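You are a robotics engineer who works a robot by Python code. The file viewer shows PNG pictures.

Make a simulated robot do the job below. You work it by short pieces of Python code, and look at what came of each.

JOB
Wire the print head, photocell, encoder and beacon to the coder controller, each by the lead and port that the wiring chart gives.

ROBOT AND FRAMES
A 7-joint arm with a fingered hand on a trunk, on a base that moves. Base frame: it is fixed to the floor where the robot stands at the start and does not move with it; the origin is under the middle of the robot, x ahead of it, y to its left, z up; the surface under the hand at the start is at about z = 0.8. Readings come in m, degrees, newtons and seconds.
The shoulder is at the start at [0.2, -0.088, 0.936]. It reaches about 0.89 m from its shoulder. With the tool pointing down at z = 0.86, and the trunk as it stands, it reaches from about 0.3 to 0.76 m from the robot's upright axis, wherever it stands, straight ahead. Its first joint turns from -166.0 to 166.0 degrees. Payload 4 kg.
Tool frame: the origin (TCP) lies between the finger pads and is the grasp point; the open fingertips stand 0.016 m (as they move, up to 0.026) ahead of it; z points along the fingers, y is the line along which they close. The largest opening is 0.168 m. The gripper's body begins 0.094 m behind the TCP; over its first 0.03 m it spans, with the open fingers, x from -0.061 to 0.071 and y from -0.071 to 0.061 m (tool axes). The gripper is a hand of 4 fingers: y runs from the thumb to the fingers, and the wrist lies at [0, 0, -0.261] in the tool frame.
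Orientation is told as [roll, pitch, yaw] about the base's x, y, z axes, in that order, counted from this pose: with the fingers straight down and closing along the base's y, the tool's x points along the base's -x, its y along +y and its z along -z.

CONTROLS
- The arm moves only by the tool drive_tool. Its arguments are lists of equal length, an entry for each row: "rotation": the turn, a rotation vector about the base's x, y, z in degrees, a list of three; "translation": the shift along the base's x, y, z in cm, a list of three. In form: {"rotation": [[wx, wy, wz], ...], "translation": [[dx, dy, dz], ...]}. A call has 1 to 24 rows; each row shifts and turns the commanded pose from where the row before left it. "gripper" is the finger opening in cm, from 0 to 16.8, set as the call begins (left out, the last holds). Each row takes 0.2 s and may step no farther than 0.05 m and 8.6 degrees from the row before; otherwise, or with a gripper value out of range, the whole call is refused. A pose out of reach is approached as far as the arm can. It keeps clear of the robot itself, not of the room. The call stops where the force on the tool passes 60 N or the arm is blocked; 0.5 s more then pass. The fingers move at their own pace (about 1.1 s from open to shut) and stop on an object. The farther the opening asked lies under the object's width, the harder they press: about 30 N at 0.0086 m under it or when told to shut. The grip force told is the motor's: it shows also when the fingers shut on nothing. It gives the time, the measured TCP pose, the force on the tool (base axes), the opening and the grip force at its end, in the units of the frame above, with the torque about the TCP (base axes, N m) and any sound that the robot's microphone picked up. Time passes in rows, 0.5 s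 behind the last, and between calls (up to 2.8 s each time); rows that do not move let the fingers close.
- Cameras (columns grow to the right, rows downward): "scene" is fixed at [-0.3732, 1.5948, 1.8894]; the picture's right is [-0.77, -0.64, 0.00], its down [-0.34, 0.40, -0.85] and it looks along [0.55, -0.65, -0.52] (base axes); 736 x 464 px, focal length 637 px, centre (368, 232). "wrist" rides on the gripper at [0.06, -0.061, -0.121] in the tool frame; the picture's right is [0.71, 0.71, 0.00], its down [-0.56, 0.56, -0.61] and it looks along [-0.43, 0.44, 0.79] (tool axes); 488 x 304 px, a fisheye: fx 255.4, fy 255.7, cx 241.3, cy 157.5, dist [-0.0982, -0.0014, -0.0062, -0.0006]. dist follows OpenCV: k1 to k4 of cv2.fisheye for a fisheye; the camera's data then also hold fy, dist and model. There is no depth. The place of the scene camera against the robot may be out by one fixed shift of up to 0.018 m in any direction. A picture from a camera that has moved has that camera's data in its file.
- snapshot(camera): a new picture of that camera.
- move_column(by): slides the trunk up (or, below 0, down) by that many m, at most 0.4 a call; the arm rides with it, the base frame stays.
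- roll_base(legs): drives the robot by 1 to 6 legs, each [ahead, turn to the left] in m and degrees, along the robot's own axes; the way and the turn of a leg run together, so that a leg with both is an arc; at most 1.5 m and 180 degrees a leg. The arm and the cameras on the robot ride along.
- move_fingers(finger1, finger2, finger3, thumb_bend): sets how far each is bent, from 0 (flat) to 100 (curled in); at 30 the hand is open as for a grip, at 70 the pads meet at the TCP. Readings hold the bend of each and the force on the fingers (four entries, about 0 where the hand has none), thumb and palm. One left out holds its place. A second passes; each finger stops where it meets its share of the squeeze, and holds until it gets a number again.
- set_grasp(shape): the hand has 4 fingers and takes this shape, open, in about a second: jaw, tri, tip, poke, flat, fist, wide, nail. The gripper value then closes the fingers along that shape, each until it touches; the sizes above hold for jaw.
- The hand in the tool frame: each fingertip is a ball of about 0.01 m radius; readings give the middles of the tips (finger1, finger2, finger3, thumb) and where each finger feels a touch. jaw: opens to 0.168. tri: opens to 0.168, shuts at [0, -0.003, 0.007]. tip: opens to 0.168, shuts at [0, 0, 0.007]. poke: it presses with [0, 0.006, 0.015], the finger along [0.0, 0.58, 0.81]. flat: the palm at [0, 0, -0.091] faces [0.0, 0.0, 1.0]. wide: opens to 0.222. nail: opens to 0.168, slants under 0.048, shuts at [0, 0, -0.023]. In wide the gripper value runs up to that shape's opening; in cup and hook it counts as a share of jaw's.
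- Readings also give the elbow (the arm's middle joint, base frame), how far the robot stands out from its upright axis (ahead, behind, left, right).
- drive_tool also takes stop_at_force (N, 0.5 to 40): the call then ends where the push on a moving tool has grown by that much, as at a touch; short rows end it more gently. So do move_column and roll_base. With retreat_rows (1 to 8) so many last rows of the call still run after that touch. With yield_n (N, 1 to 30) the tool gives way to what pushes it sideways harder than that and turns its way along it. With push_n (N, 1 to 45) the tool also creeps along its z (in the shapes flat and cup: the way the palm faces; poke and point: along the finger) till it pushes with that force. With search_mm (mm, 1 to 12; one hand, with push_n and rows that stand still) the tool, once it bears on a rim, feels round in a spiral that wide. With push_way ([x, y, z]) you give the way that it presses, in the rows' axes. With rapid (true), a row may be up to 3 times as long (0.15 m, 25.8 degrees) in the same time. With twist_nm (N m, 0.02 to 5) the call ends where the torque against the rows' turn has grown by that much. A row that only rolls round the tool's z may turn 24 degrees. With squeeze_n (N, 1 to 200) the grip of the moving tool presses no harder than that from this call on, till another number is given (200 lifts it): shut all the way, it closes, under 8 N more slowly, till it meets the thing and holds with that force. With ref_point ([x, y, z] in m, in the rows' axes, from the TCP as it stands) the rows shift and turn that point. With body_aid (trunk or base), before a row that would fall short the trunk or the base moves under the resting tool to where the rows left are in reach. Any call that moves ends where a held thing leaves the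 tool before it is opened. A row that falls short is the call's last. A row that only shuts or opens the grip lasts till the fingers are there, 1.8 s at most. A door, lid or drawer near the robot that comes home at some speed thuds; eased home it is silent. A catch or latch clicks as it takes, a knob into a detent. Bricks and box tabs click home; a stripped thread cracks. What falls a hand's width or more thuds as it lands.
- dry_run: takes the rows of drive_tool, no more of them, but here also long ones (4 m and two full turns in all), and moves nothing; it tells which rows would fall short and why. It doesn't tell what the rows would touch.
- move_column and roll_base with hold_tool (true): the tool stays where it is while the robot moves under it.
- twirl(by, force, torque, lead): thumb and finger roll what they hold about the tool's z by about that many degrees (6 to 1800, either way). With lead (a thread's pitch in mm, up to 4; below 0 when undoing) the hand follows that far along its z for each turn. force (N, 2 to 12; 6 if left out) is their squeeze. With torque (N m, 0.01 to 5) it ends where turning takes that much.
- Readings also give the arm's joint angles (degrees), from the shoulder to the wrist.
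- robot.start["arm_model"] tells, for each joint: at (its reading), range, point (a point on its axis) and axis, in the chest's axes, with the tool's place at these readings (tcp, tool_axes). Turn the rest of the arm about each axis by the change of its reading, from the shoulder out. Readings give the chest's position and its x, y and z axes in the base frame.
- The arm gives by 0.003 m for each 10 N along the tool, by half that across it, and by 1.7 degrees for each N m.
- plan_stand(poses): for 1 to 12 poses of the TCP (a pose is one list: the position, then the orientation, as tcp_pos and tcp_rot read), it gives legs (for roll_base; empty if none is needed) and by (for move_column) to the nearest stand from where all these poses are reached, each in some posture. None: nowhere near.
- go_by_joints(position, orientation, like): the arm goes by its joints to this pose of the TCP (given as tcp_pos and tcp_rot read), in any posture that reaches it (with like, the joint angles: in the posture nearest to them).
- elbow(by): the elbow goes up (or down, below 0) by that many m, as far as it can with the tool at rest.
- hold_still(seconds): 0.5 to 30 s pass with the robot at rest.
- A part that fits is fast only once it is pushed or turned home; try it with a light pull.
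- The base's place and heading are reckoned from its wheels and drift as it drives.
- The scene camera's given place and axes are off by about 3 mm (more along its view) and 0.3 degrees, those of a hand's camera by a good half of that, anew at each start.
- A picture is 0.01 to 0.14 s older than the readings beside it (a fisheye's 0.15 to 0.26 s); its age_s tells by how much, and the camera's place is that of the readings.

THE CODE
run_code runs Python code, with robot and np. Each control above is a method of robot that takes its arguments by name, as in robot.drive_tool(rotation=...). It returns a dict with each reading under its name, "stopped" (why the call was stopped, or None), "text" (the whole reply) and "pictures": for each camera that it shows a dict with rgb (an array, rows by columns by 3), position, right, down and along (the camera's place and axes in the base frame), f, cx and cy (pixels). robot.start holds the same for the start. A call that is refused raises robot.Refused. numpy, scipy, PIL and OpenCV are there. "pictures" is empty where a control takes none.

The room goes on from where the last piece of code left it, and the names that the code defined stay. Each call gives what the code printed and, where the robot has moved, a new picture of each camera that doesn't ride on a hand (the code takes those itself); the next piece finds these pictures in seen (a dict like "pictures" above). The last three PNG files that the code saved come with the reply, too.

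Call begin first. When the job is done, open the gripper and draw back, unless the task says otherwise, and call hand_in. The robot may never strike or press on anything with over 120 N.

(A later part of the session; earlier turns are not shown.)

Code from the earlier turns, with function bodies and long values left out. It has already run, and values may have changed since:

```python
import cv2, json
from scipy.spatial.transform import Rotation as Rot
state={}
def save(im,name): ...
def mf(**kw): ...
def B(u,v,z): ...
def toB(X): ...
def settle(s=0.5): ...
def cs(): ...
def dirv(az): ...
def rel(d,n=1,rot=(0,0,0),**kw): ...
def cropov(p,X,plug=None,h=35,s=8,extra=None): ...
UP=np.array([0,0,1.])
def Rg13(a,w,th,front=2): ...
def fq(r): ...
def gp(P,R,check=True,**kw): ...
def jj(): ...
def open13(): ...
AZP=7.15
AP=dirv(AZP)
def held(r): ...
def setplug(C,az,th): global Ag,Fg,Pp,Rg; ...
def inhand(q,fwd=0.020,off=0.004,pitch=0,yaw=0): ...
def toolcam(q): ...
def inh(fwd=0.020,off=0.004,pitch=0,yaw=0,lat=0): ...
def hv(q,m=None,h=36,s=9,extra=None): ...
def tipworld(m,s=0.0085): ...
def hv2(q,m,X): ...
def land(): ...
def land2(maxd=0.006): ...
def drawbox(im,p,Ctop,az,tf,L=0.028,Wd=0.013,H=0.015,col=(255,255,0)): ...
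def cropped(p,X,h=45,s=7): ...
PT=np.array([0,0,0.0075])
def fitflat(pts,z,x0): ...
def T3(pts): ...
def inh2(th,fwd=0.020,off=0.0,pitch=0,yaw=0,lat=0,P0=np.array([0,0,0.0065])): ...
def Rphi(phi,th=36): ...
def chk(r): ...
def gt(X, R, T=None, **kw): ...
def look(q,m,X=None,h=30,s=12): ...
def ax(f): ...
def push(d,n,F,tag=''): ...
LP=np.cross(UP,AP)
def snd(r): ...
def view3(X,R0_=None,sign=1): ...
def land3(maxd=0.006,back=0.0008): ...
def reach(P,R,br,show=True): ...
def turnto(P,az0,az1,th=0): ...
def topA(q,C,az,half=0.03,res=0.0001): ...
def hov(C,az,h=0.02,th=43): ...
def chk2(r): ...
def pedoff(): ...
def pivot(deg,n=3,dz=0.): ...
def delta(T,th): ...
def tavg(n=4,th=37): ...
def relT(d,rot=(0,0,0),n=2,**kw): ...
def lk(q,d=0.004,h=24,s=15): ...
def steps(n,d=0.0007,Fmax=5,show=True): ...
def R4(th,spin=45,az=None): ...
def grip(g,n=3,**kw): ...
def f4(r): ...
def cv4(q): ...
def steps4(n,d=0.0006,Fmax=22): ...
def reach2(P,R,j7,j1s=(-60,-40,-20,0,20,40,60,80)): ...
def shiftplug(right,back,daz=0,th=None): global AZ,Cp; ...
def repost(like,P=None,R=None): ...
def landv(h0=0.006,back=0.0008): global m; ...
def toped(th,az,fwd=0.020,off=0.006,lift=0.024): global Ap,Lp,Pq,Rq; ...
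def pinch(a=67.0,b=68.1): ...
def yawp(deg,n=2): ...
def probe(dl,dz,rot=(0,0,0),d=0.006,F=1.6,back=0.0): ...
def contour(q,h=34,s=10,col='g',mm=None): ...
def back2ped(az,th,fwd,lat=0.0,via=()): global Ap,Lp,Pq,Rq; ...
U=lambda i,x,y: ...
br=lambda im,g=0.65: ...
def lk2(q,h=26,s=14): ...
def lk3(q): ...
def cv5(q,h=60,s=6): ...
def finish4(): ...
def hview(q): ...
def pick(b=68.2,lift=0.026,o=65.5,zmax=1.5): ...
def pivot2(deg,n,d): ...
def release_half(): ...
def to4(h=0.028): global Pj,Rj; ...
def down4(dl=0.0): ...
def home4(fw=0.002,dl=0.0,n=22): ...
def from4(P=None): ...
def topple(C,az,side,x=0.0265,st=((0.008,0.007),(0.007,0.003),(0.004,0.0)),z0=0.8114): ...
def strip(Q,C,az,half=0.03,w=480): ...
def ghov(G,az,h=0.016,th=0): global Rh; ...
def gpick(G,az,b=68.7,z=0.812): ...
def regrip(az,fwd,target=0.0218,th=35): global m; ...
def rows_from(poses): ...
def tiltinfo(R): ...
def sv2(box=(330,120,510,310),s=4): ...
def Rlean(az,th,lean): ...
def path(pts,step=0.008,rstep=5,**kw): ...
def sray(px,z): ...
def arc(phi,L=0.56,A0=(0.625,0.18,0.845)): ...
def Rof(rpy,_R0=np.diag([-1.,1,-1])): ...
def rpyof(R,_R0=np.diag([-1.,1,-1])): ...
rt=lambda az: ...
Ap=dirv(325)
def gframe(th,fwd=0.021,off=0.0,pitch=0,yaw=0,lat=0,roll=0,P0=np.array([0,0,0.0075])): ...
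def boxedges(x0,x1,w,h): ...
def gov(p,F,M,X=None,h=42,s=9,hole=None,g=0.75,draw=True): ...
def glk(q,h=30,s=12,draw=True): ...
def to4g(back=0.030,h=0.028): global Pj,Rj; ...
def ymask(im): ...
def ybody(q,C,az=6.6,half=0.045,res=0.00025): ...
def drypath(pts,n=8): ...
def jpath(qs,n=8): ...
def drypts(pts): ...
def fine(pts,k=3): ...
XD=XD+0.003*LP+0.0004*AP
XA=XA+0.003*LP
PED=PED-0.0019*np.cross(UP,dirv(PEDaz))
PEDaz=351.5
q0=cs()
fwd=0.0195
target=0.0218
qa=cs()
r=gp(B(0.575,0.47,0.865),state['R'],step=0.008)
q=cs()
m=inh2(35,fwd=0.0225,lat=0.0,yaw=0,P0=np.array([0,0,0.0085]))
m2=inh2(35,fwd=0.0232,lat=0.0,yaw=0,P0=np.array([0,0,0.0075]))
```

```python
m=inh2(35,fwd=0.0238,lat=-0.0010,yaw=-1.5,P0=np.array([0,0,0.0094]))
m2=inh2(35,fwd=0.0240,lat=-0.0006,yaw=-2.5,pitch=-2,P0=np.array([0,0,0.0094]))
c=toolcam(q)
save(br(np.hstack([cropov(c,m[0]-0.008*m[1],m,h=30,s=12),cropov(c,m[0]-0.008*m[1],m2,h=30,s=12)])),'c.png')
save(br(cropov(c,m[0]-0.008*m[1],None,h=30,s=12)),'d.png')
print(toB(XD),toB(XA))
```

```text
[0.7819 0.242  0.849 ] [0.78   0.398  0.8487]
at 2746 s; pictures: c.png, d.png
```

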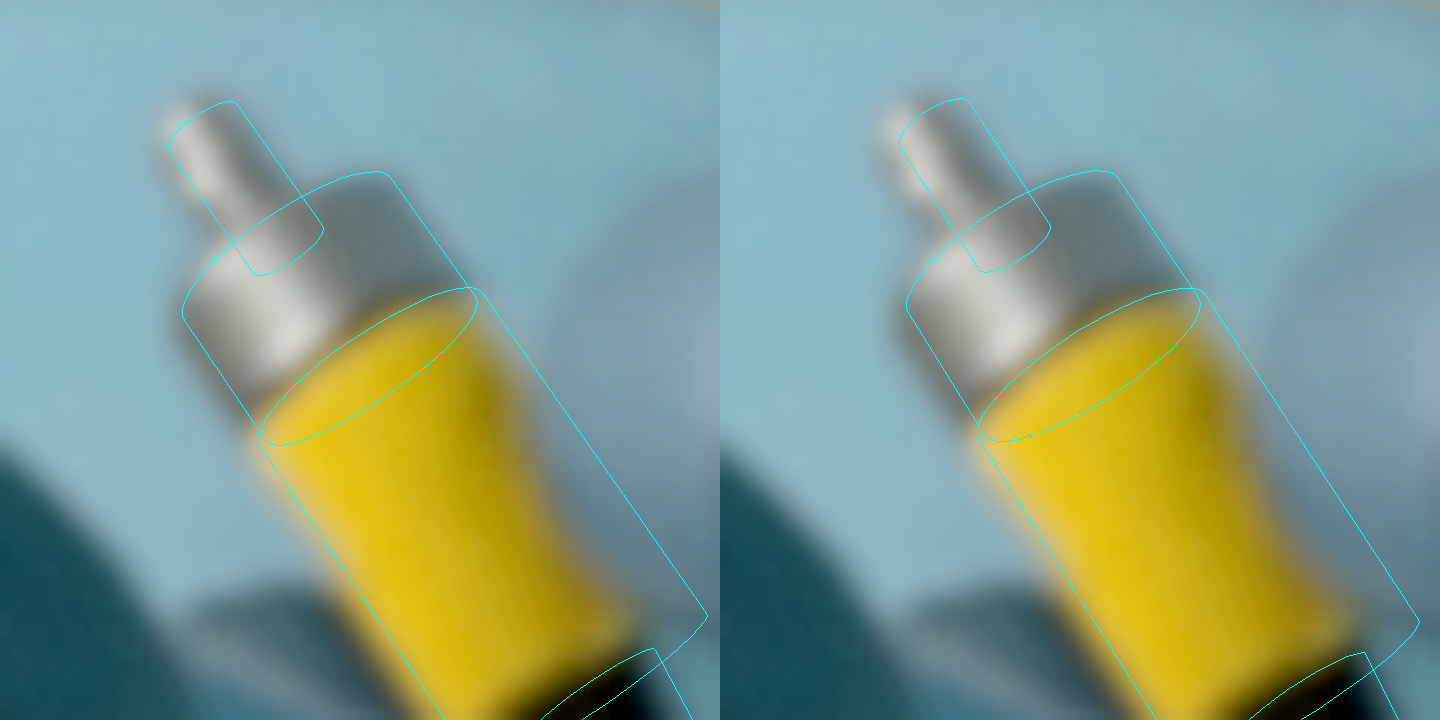

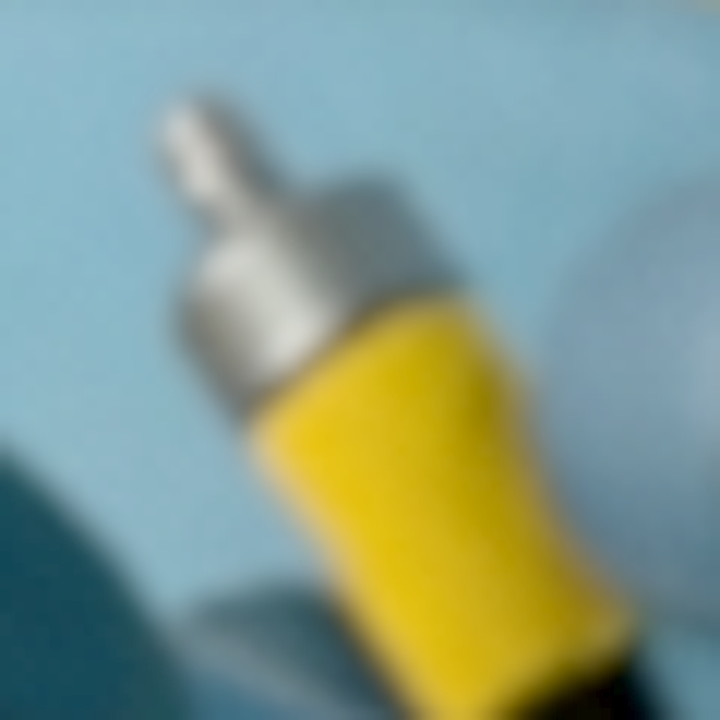

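```python
Tt=m[0]+0.009*m[1]; XH=XB=XD.copy(); Ri=Rg13(dirv(AZP+1.5),UP,35,0)
Rm=Rg13(dirv(355),UP,35,0)
pts=[(B(0.60,0.40,0.875),Rm),(B(0.64,0.33,0.875),Rm),(B(0.68,0.27,0.87),Rg13(dirv(2),UP,35,0)),(XH-0.035*AP-Ri@(Tt-PT),Ri),(XH+0.006*AP-Ri@(Tt-PT),Ri)]
print(drypts(pts))
ims=[]
for P,R in pts[:4]:
    r=gp(P,R,step=0.008,rstep=4); chk2(r); ims.append(sv2((270,200,450,340),4))
jj()
save(np.vstack([np.hstack(ims[:2]),np.hstack(ims[2:])]),'a.png')
settle(); q=cs(); lk3(q)
```

```text
every row is in reach
t=2748.4 f1=(13.9,8.8) f3=(-13.9,10.1) F=6.4,6.5 oth=0.0,0.0 grip=6.5 ext=[0.3, 0.8, -0.2] touch=[0.0068, 0.0003, 0.009],[-0.0071, 0.0006, 0.0087] 
t=2751.0 f1=(13.9,8.8) f3=(-13.9,10.1) F=6.4,6.4 oth=0.1,0.0 grip=6.3 ext=[-1.7, 0.4, -0.1] touch=[0.0074, 0.0007, 0.0093],[-0.0068, -0.0002, 0.0091] 
t=2753.5 f1=(13.9,8.8) f3=(-13.9,10.1) F=6.5,6.4 oth=0.1,0.0 grip=5.9 ext=[-0.1, 0.4, 0.0] touch=[0.007, 0.0005, 0.0083],[-0.0068, 0.0001, 0.0093] 
t=2755.2 f1=(13.9,8.8) f3=(-13.9,10.1) F=6.4,6.4 oth=0.1,0.1 grip=6.5 ext=[-0.4, 0.0, -0.3] touch=[0.0066, 0.0002, 0.0094],[-0.0065, -0.0002, 0.0094] 
J [33.8, -51.5, 25.2, 125.3, 9.1, -4.3, -166.2] elbow [0.3666, 0.2378, 1.3028] pinchB [0.7126 0.2414 0.8499]
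at 2756 s; pictures: scene, a.png, c.png
```

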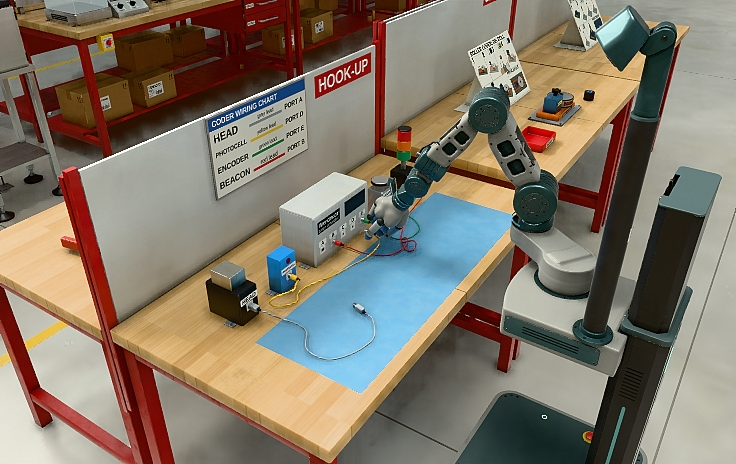

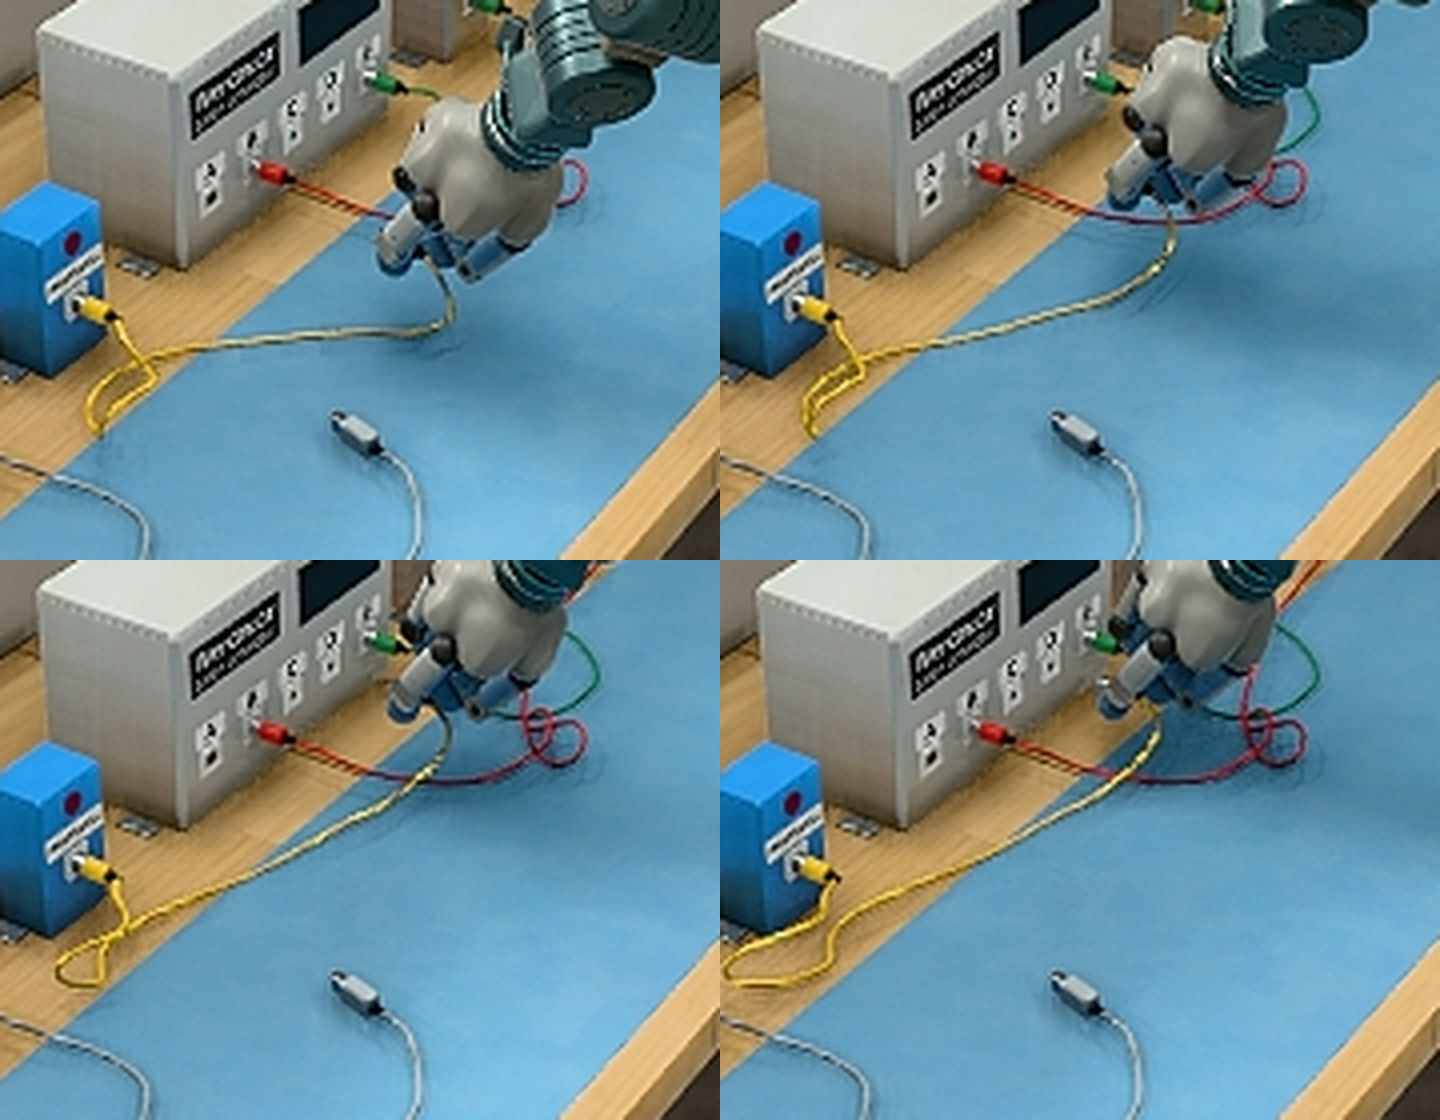

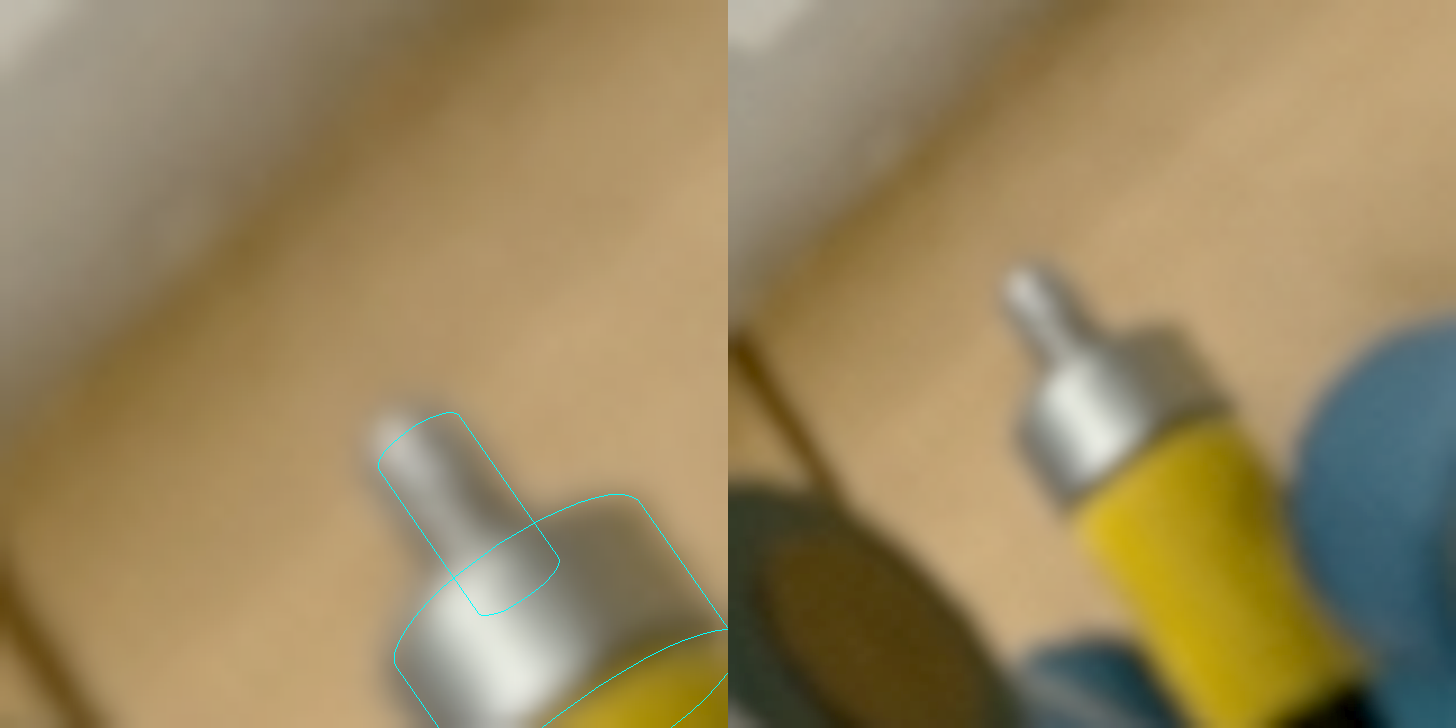

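```python
m=inh2(35,fwd=0.0241,lat=-0.0009,yaw=-0.8,P0=np.array([0,0,0.0094])); Tt=m[0]+0.009*m[1]; Ri=Rg13(dirv(AZP+0.8),UP,35,0)
r=gt(XH-0.014*AP,Ri,step=0.005); chk2(r); settle(); q=cs(); jj()
print(ax((state['p']+state['R']@Tt-XH)*1000))
save(br(np.hstack([lk2(q),cv2.resize(cropov(q,XH,None,h=60,s=6,extra=[XH]),(728,728))]),0.7),'c.png')
```

```text
t=2757.6 f1=(13.9,8.8) f3=(-13.9,10.1) F=6.4,6.4 oth=0.1,0.0 grip=6.5 ext=[-0.5, -0.1, -0.7] touch=[0.0071, -0.0004, 0.009],[-0.0068, -0.0005, 0.0093] 
J [32.6, -49.3, 27.6, 120.3, 8.8, -1.9, -167.0] elbow [0.3754, 0.2412, 1.2953] pinchB [0.7332 0.2428 0.852 ]
[-14.43   0.51   1.4 ]
at 2758 s; pictures: scene, c.png
```

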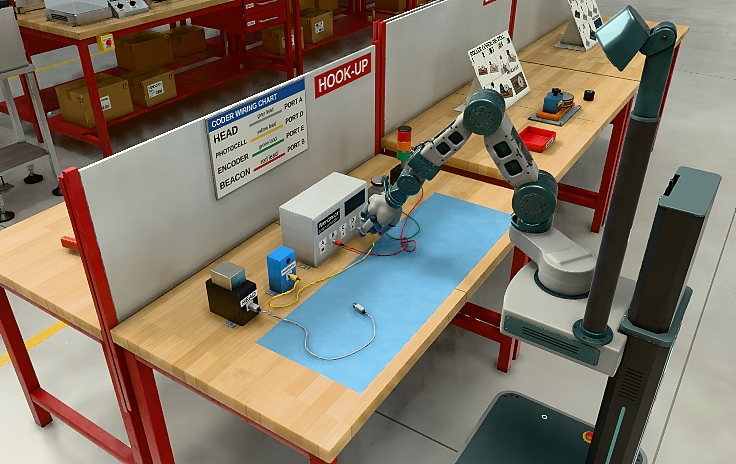

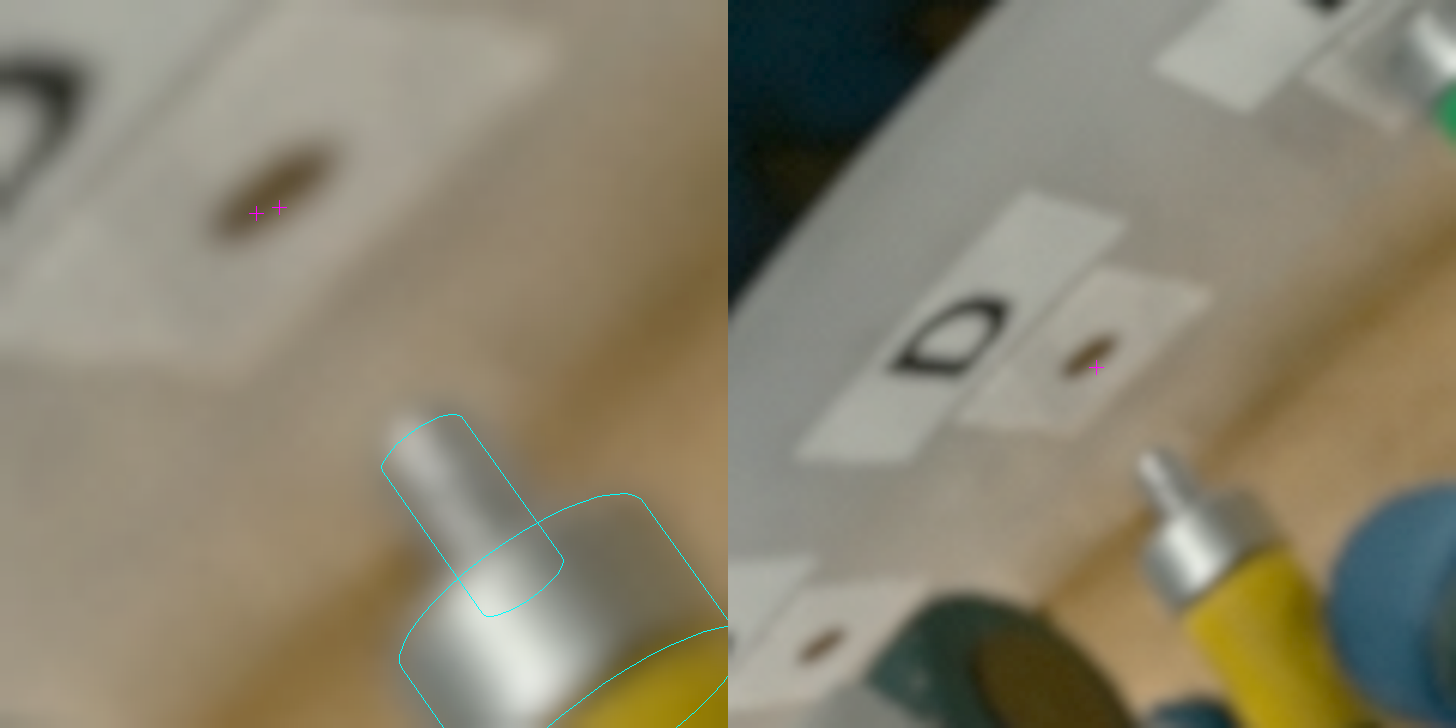

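```python
XH=XB=XD+0.0007*AP-0.00015*LP
def err(): return ax((state['p']+state['R']@Tt-XH)*1000)
e=err(); r=rel((-0.0045-e[0]/1000)*AP-e[1]/1000*LP-e[2]/1000*UP,n=4); settle(); print(err()); q=cs(); jj()
save(br(np.hstack([lk2(q),cv2.resize(cropov(toolcam(q),Tt,None,h=26,s=14),(728,728))]),0.7),'c.png')
```

```text
[-2.92 -0.07 -1.8 ]
J [32.3, -48.0, 29.5, 117.6, 8.3, -1.2, -167.8] elbow [0.3844, 0.2443, 1.2909] pinchB [0.7454 0.2422 0.8488]
at 2760 s; pictures: scene, c.png
```

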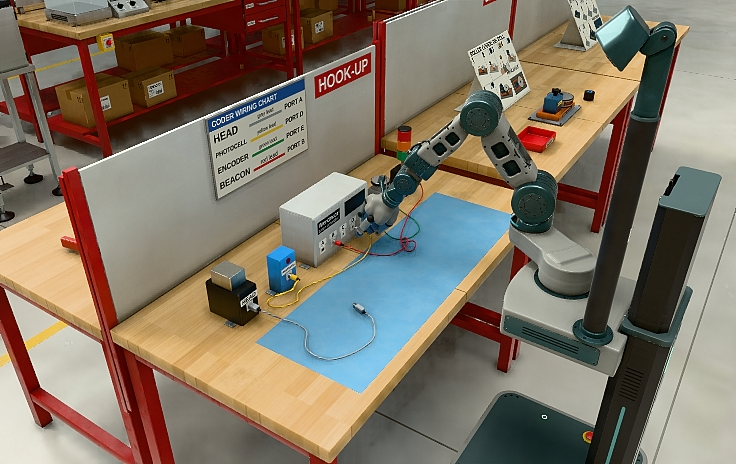

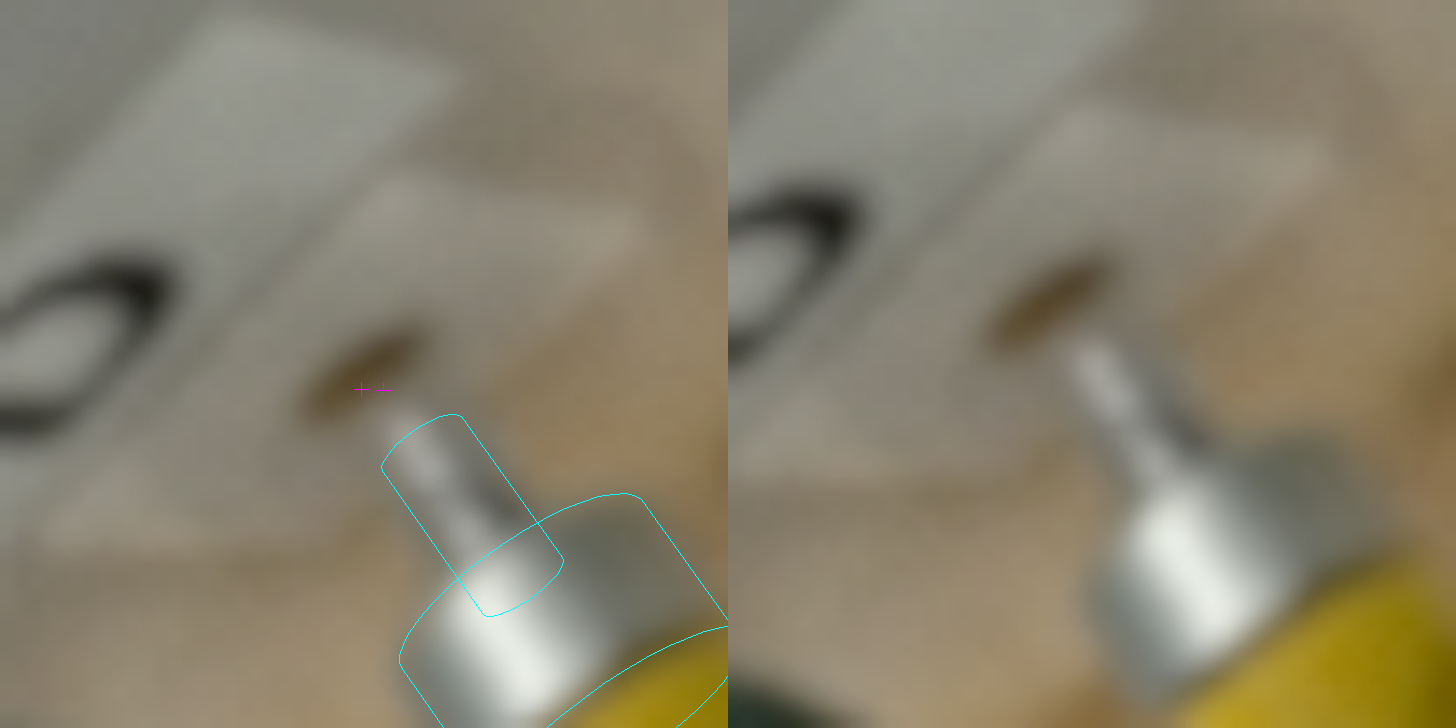

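```python
r=rel([0,0,0.0010],n=2); settle(); print(err()); q1=cs()
r=steps(11,0.0006,2.8); settle(); q=cs(); print(err())
save(br(np.hstack([lk2(q1),lk2(q)]),0.7),'c.png')
```

```text
[-3.07 -0.45 -1.2 ]
0 [-2.07  0.33 -0.  ] [ 0.04 -0.51  0.2 ] 6.4 6.5 [0.0071, -0.0002, 0.0089] [-0.0072, -0.0004, 0.0094] []
1 [-1.97  0.32 -0.  ] [ 0.56  0.43 -0.6 ] 6.4 6.5 [0.0069, -0.0002, 0.009] [-0.0068, -0.0002, 0.0086] []
2 [-1.54  1.27 -0.7 ] [-0.46  0.36  0.  ] 6.4 6.6 [0.0071, 0.0006, 0.0091] [-0.0065, -0.0005, 0.0091] []
3 [-1.88 -0.6  -1.9 ] [-0.21  0.73 -0.3 ] 6.4 6.5 [0.0074, -0.0002, 0.0097] [-0.0065, -0.0002, 0.0091] []
4 [-1.52  0.66 -1.8 ] [ 0.06 -1.12 -0.8 ] 6.1 6.2 [0.0071, -0.0005, 0.0086] [-0.006, 0.0001, 0.0088] []
5 [ 0.24  0.24 -0.3 ] [-0.71 -0.82  0.2 ] 7.0 6.9 [0.0067, 0.0003, 0.0096] [-0.0077, 0.0, 0.0092] []
6 [ 0.14  0.25 -0.4 ] [ 0.11  0.09 -0.1 ] 7.0 6.8 [0.0062, -0.0001, 0.0093] [-0.0062, -0.0001, 0.0089] []
7 [ 1.18 -0.19 -2.06] [-0.86  0.41  0.3 ] 7.1 7.0 [0.0069, -0.0005, 0.0085] [-0.0072, 0.0003, 0.0083] []
8 [ 1.27 -0.29 -1.87] [-2.49  0.21  0.  ] 7.0 7.0 [0.0074, 0.0003, 0.0091] [-0.007, 0.0005, 0.0091] []
9 [ 1.05 -0.48  0.34] [-2.17  0.37  0.5 ] 7.0 7.0 [0.0072, 0.0004, 0.0089] [-0.007, 0.0004, 0.0096] []
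10 [ 2.32  0.87 -2.06] [-3.15 -0.21 -0.1 ] 7.4 7.0 [0.0066, 0.0, 0.0095] [-0.0068, -0.0001, 0.0089] []
[ 2.19 -0.22 -0.06]
at 2766 s; pictures: scene, c.png
```

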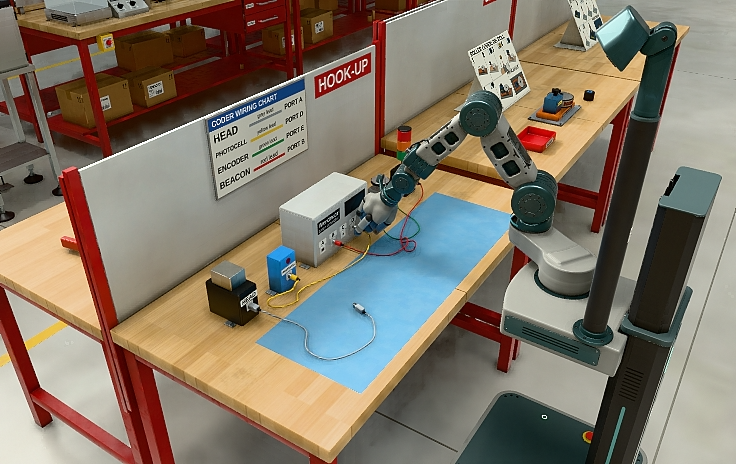

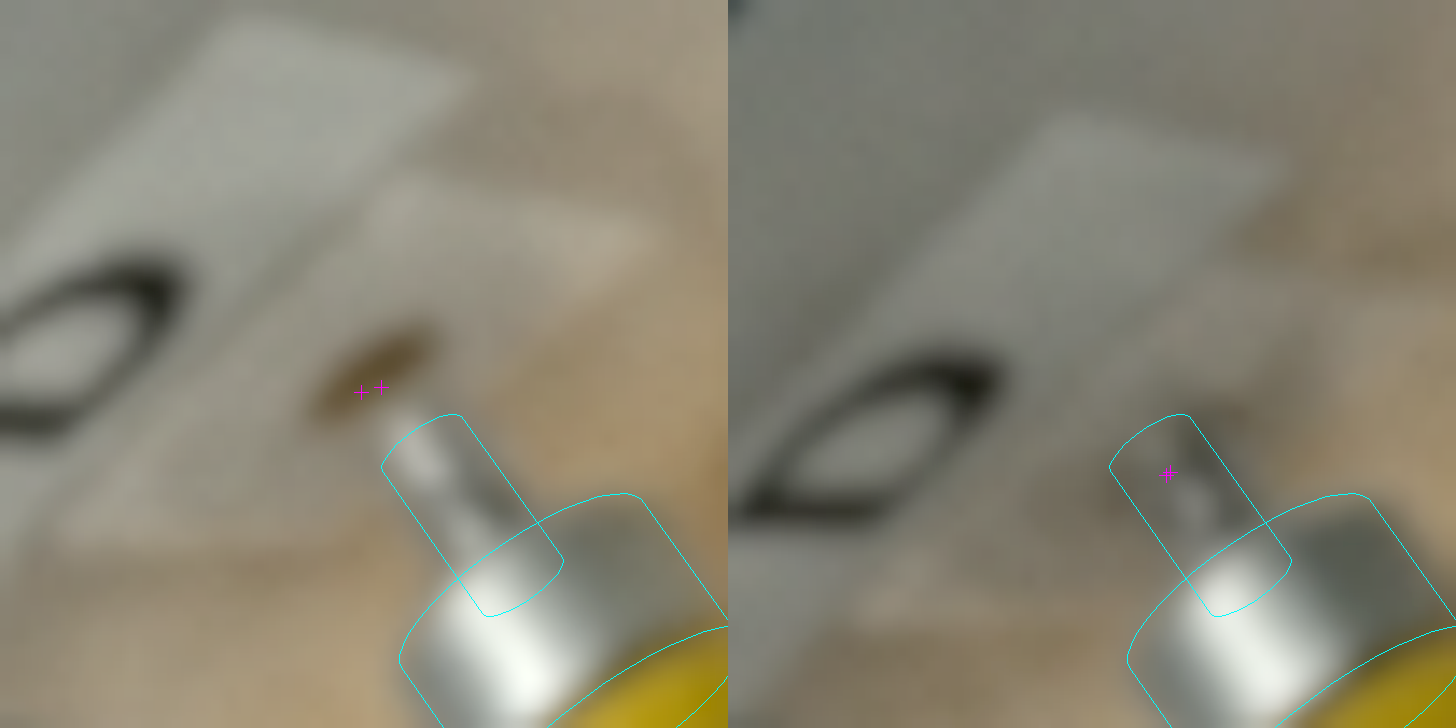

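```python
for i in range(10):
    r=steps(1,0.0005,6.3); F=ax(r['force'])
    if abs(F[0])>5.8 or min(r['finger forces'][0],r['finger forces'][2])<4.0: break
r=settle(); fq(r); print(ax(r['mean force'])); q=cs(); print(err()); lk3(q)
```

```text
0 [ 2.27 -0.33 -0.16] [-4.22 -0.68 -0.1 ] 7.2 7.1 [0.0069, -0.0008, 0.008] [-0.0073, 0.0003, 0.0083] []
0 [ 2.53 -0.62 -0.63] [-4.02  0.1   0.2 ] 7.3 7.2 [0.0069, 0.0003, 0.0091] [-0.0064, -0.0002, 0.0087] []
0 [ 2.53 -0.62 -0.53] [-3.98 -0.41 -0.5 ] 7.4 7.2 [0.0068, 0.0005, 0.0089] [-0.0071, 0.0, 0.0096] []
0 [ 2.74 -0.55 -0.83] [-5.47  0.59 -0.1 ] 7.6 7.3 [0.0065, -0.0004, 0.0085] [-0.0069, -0.0003, 0.009] []
0 [ 3.19 -0.2  -1.53] [-5.36 -0.13 -1.  ] 7.4 7.5 [0.0066, 0.0, 0.009] [-0.007, -0.0005, 0.0089] []
0 [ 3.33  0.09 -1.33] [-4.4  -0.56 -0.1 ] 7.6 7.4 [0.0071, 0.0, 0.0087] [-0.0062, -0.0002, 0.0089] []
0 [ 3.34  0.19 -1.33] [-6.02 -0.56  0.7 ] 7.4 7.4 [0.0069, 0.0004, 0.0087] [-0.008, -0.0008, 0.0086] []
t=2769.4 f1=(13.9,8.8) f3=(-13.7,9.1) F=7.5,7.5 oth=0.1,0.1 grip=7.5 ext=[-5.3, -0.9, -0.3] touch=[0.0075, -0.0001, 0.0094],[-0.0072, -0.0004, 0.009] 
[-6.04  0.33 -0.65]
[ 3.34  0.19 -1.33]
at 2769 s; pictures: scene, c.png
```

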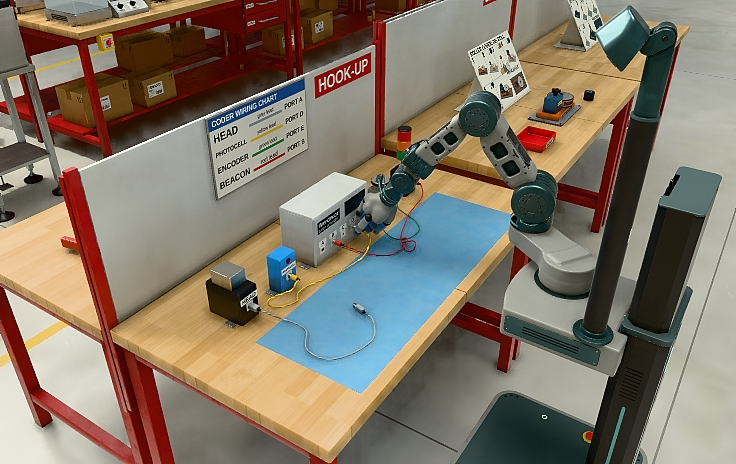

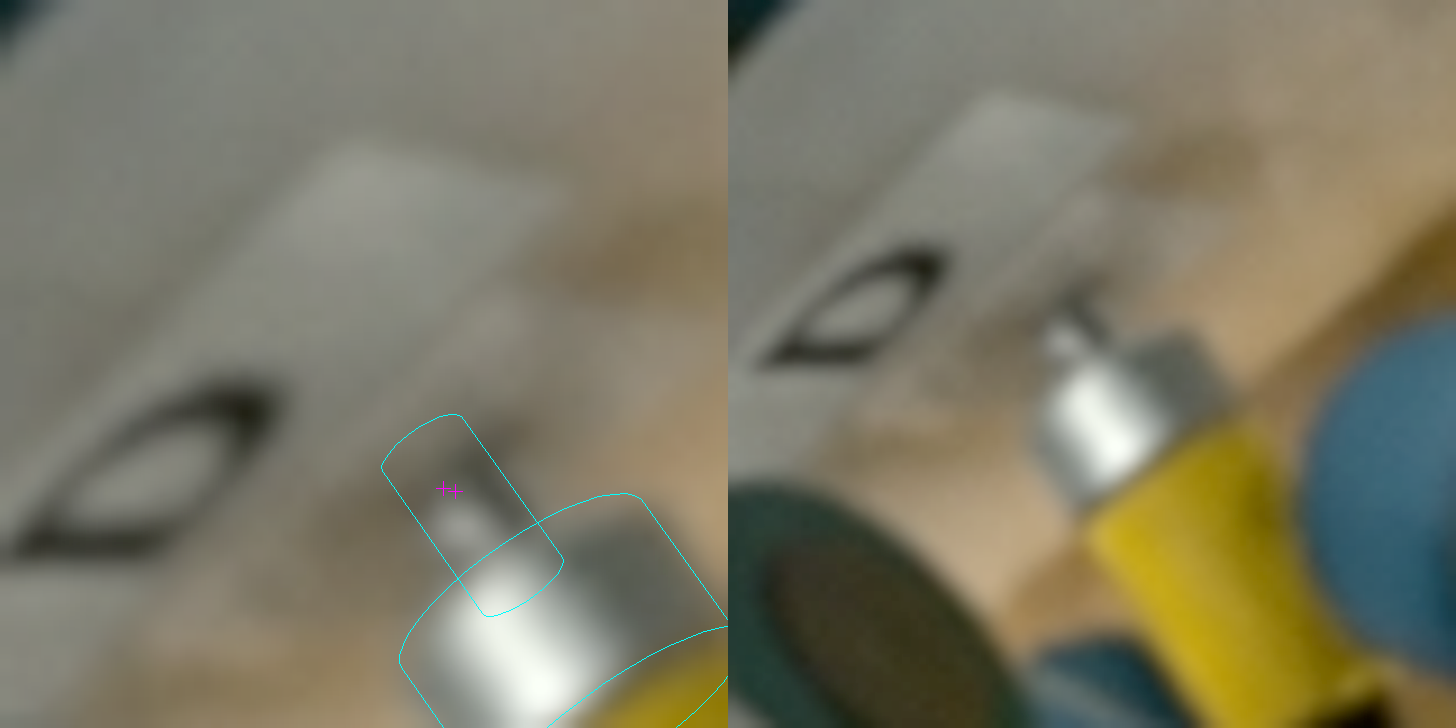

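```python
q0=q
for i in range(5):
    r=steps(1,0.0005,9); F=ax(r['force'])
    if abs(F[0])>8.0 or min(r['finger forces'][0],r['finger forces'][2])<4.5: break
r=settle(); fq(r); print(ax(r['mean force'])); q=cs(); print(err())
save(br(np.hstack([cropov(toolcam(q0),Tt-0.006*m[1],None,h=26,s=14),cropov(toolcam(q),Tt-0.006*m[1],None,h=26,s=14)]),0.7),'c.png')
```

```text
0 [ 3.06  0.52 -2.  ] [-6.46 -0.1  -1.2 ] 7.8 7.7 [0.0068, -0.0003, 0.0089] [-0.0074, 0.0002, 0.0089] []
0 [ 3.12  0.95 -1.6 ] [-7.09 -0.32  0.  ] 8.0 7.5 [0.0066, -0.0008, 0.009] [-0.007, 0.0001, 0.0092] []
0 [ 4.95  0.38 -0.67] [-8.53  0.26 -0.6 ] 8.0 7.6 [0.0068, 0.0004, 0.008] [-0.0072, -0.0002, 0.0089] []
t=2771.0 f1=(13.9,8.8) f3=(-13.7,9.1) F=8.0,7.6 oth=0.0,0.0 grip=7.6 ext=[-7.8, -1.8, -0.6] touch=[0.0064, -0.0004, 0.0087],[-0.0067, 0.0004, 0.0096] 
[-7.85 -0.23 -0.01]
[ 5.04  0.34 -0.47]
at 2771 s; pictures: scene, c.png
```

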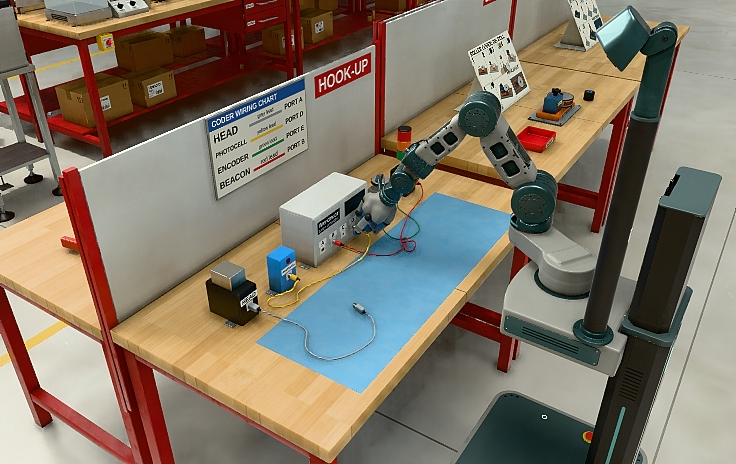

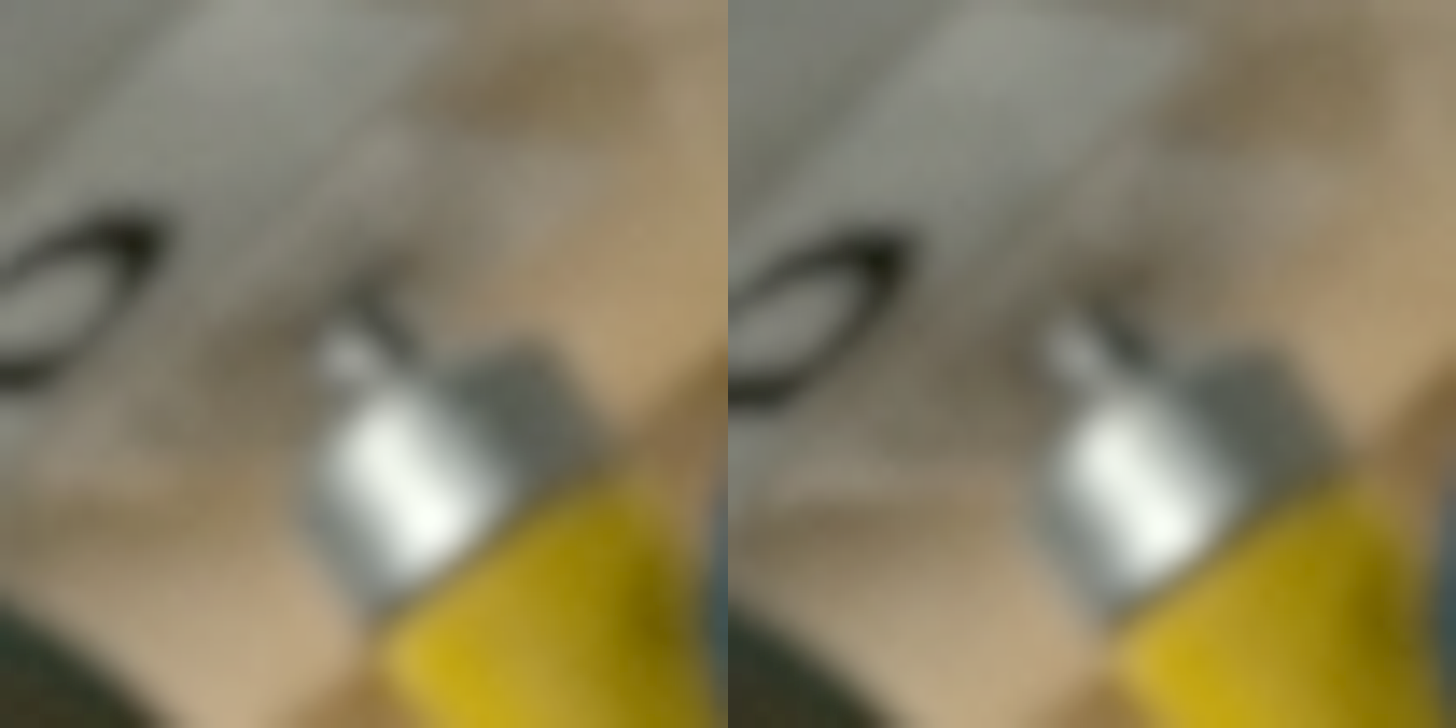

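```python
q0=q
for i in range(10):
    r=steps(1,0.0005,14); F=ax(r['force']); s=[x for x in snd(r) if not x.startswith('joints allow')]
    if s or abs(F[0])>13.5 or min(r['finger forces'][0],r['finger forces'][2])<5.5 or abs(F[0])<5.5: break
r=settle(); fq(r); print(ax(r['mean force']),snd(r)); q=cs(); print(err())
save(br(np.hstack([cropov(toolcam(q0),Tt-0.006*m[1],None,h=26,s=14),cropov(toolcam(q),Tt-0.006*m[1],None,h=26,s=14)]),0.7),'c.png')
```

```text
0 [ 5.04  0.34 -0.47] [-7.52 -0.47 -0.1 ] 8.0 7.6 [0.0073, -0.0001, 0.0088] [-0.0073, 0.0002, 0.009] []
0 [ 5.27  0.54 -0.67] [-8.81 -1.11  0.1 ] 8.2 7.7 [0.0071, 0.0, 0.0087] [-0.007, -0.0002, 0.0092] []
0 [ 5.48  0.62 -0.57] [-9.45 -0.63 -0.2 ] 8.3 7.7 [0.0069, -0.0006, 0.0089] [-0.0068, 0.0001, 0.0094] []
0 [ 4.65  1.33 -0.14] [-8.46  0.05  0.2 ] 8.3 7.8 [0.0071, 0.0, 0.0086] [-0.0065, -0.0002, 0.0092] []
0 [11.64  0.26 -0.1 ] [-2.33 -0.11  0.1 ] 4.7 4.5 [0.0068, -0.0005, 0.0082] [-0.0066, 0.0002, 0.0077] []
t=2773.8 f1=(10.7,7.6) f3=(-11.1,8.1) F=4.8,4.3 oth=0.1,0.0 grip=4.5 ext=[-2.0, -1.7, 0.8] touch=[0.007, 0.0001, 0.008],[-0.0069, 0.0003, 0.0089] 
[-2.38 -0.25 -0.29] []
[11.08  0.7  -0.5 ]
at 2774 s; pictures: scene, c.png
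```

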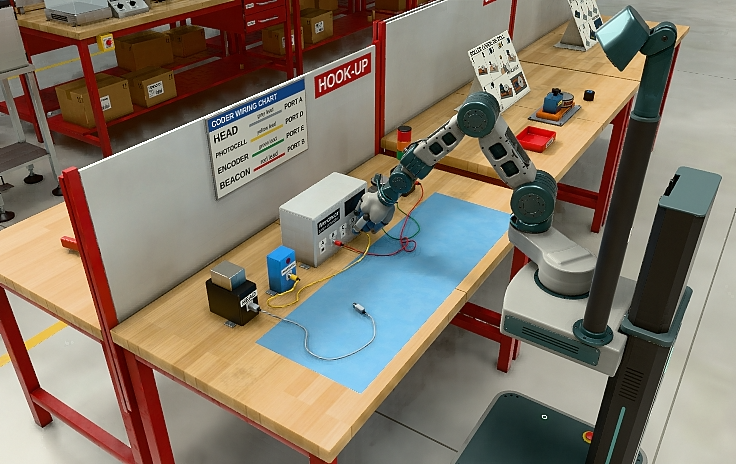

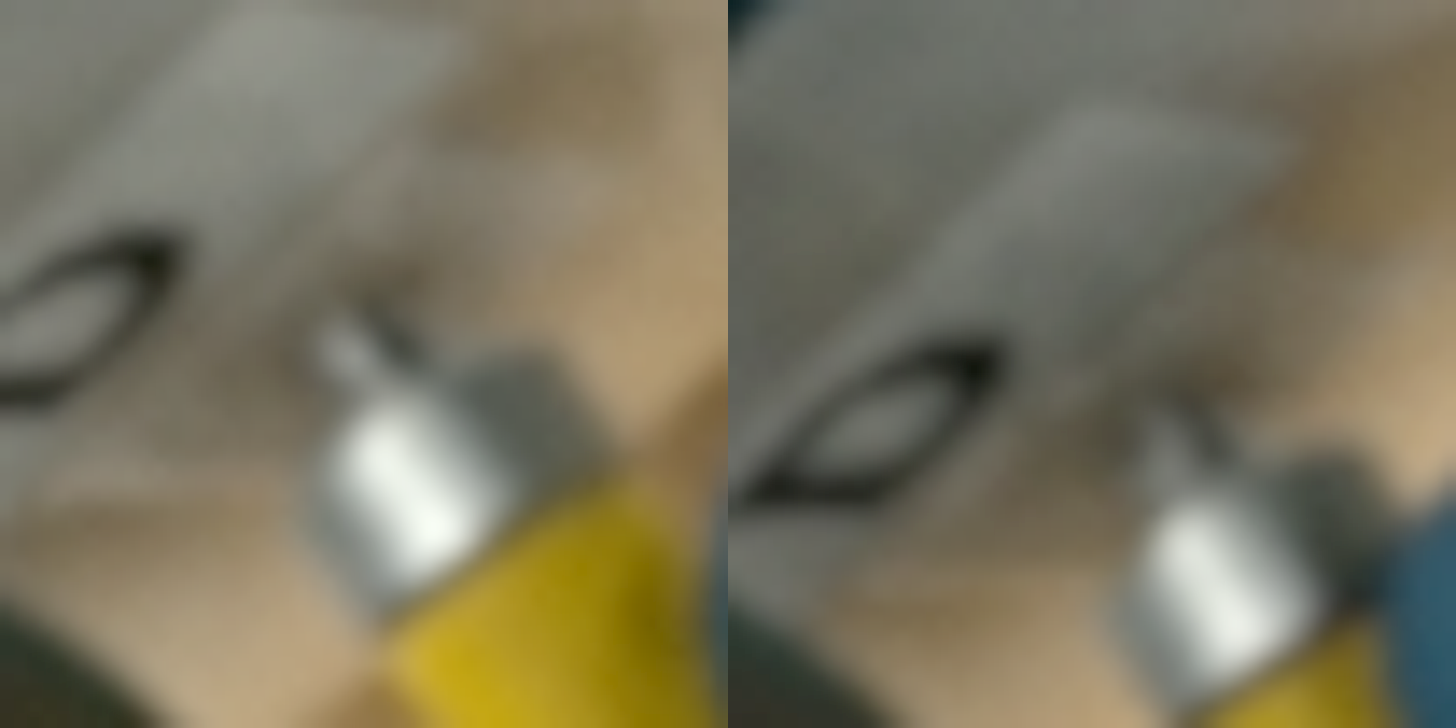

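```python
qb=release_half()
save(np.hstack([br(cropov(qb,XH-0.015*AP,(XH-0.0053*AP,AP),h=40,s=9,extra=[XH]),0.8),cv2.resize(sv2((310,190,430,310),6),(720,720))]),'c.png'); jj()
Pj=XH-0.030*AP; Rj=R4(75,-45)
print(drypts(fine([(XH-0.125*AP+[0,0,0.12],state['R']),(Pj-0.05*AP+[0,0,0.10],Rj),(Pj+[0,0,0.055],Rj),(Pj,Rj),(Pj+0.015*AP,Rj)],4)))
```

```text
[ 0.83  1.   -0.2 ]
t=2778.6 f1=(26.4,6.9) f3=(-25.8,6.5) F=0.1,0.1 oth=0.1,0.1 grip=0.0 ext=[-0.2, -0.7, 0.0] touch=None,None 
J [32.6, -49.5, 18.8, 120.4, 8.9, 6.7, -168.2] elbow [0.3448, 0.2273, 1.3175] pinchB [0.7302 0.2416 0.9028]
every row is in reach
at 2781 s; pictures: scene, c.png
```

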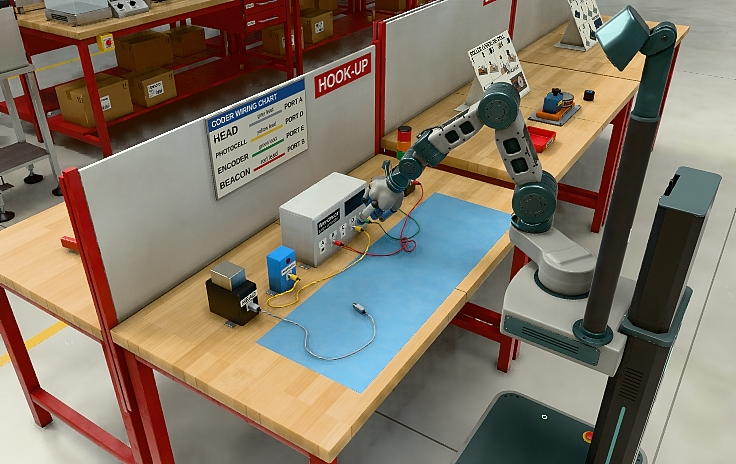

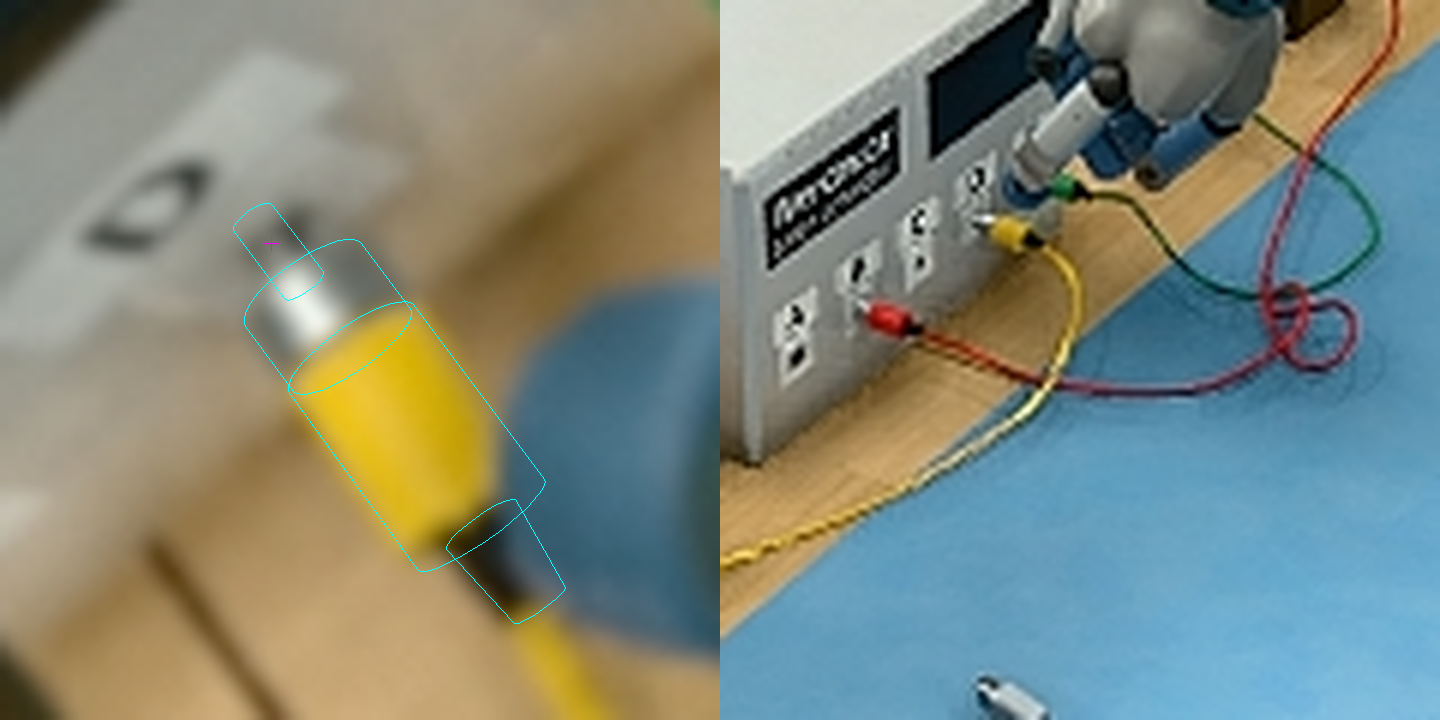

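```python
gp(XH-0.125*AP+[0,0,0.12],state['R'],step=0.03)
open13(); r=grip(3.6)
Ph=B(0.60,0.25,0.99)
gp(Ph,Rg13(dirv(355),UP,0,0)); jj()
turnto(Ph,355,355-290); 
print(drypts(fine([(Ph,R4(0,-45)),(Pj-0.05*AP+[0,0,0.10],Rj),(Pj+[0,0,0.055],Rj),(Pj,Rj),(Pj+0.015*AP,Rj)],4)))
print(np.degrees(Rot.from_matrix(R4(0,-45)@state['R'].T).as_rotvec()))
```

```text
J [28.2, -42.5, 7.4, 104.5, 0.6, 68.1, -154.4] elbow [0.3065, 0.2177, 1.3331] pinchB [0.599  0.2484 0.9919]
J [-9.5, 13.2, 1.7, 111.9, -0.4, 66.3, 118.9] elbow [0.2887, 0.3001, 1.3388] pinchB [0.599  0.2504 0.9893]
every row is in reach
[ -0.1707   0.1049 -12.55  ]
at 2804 s; pictures: scene
```

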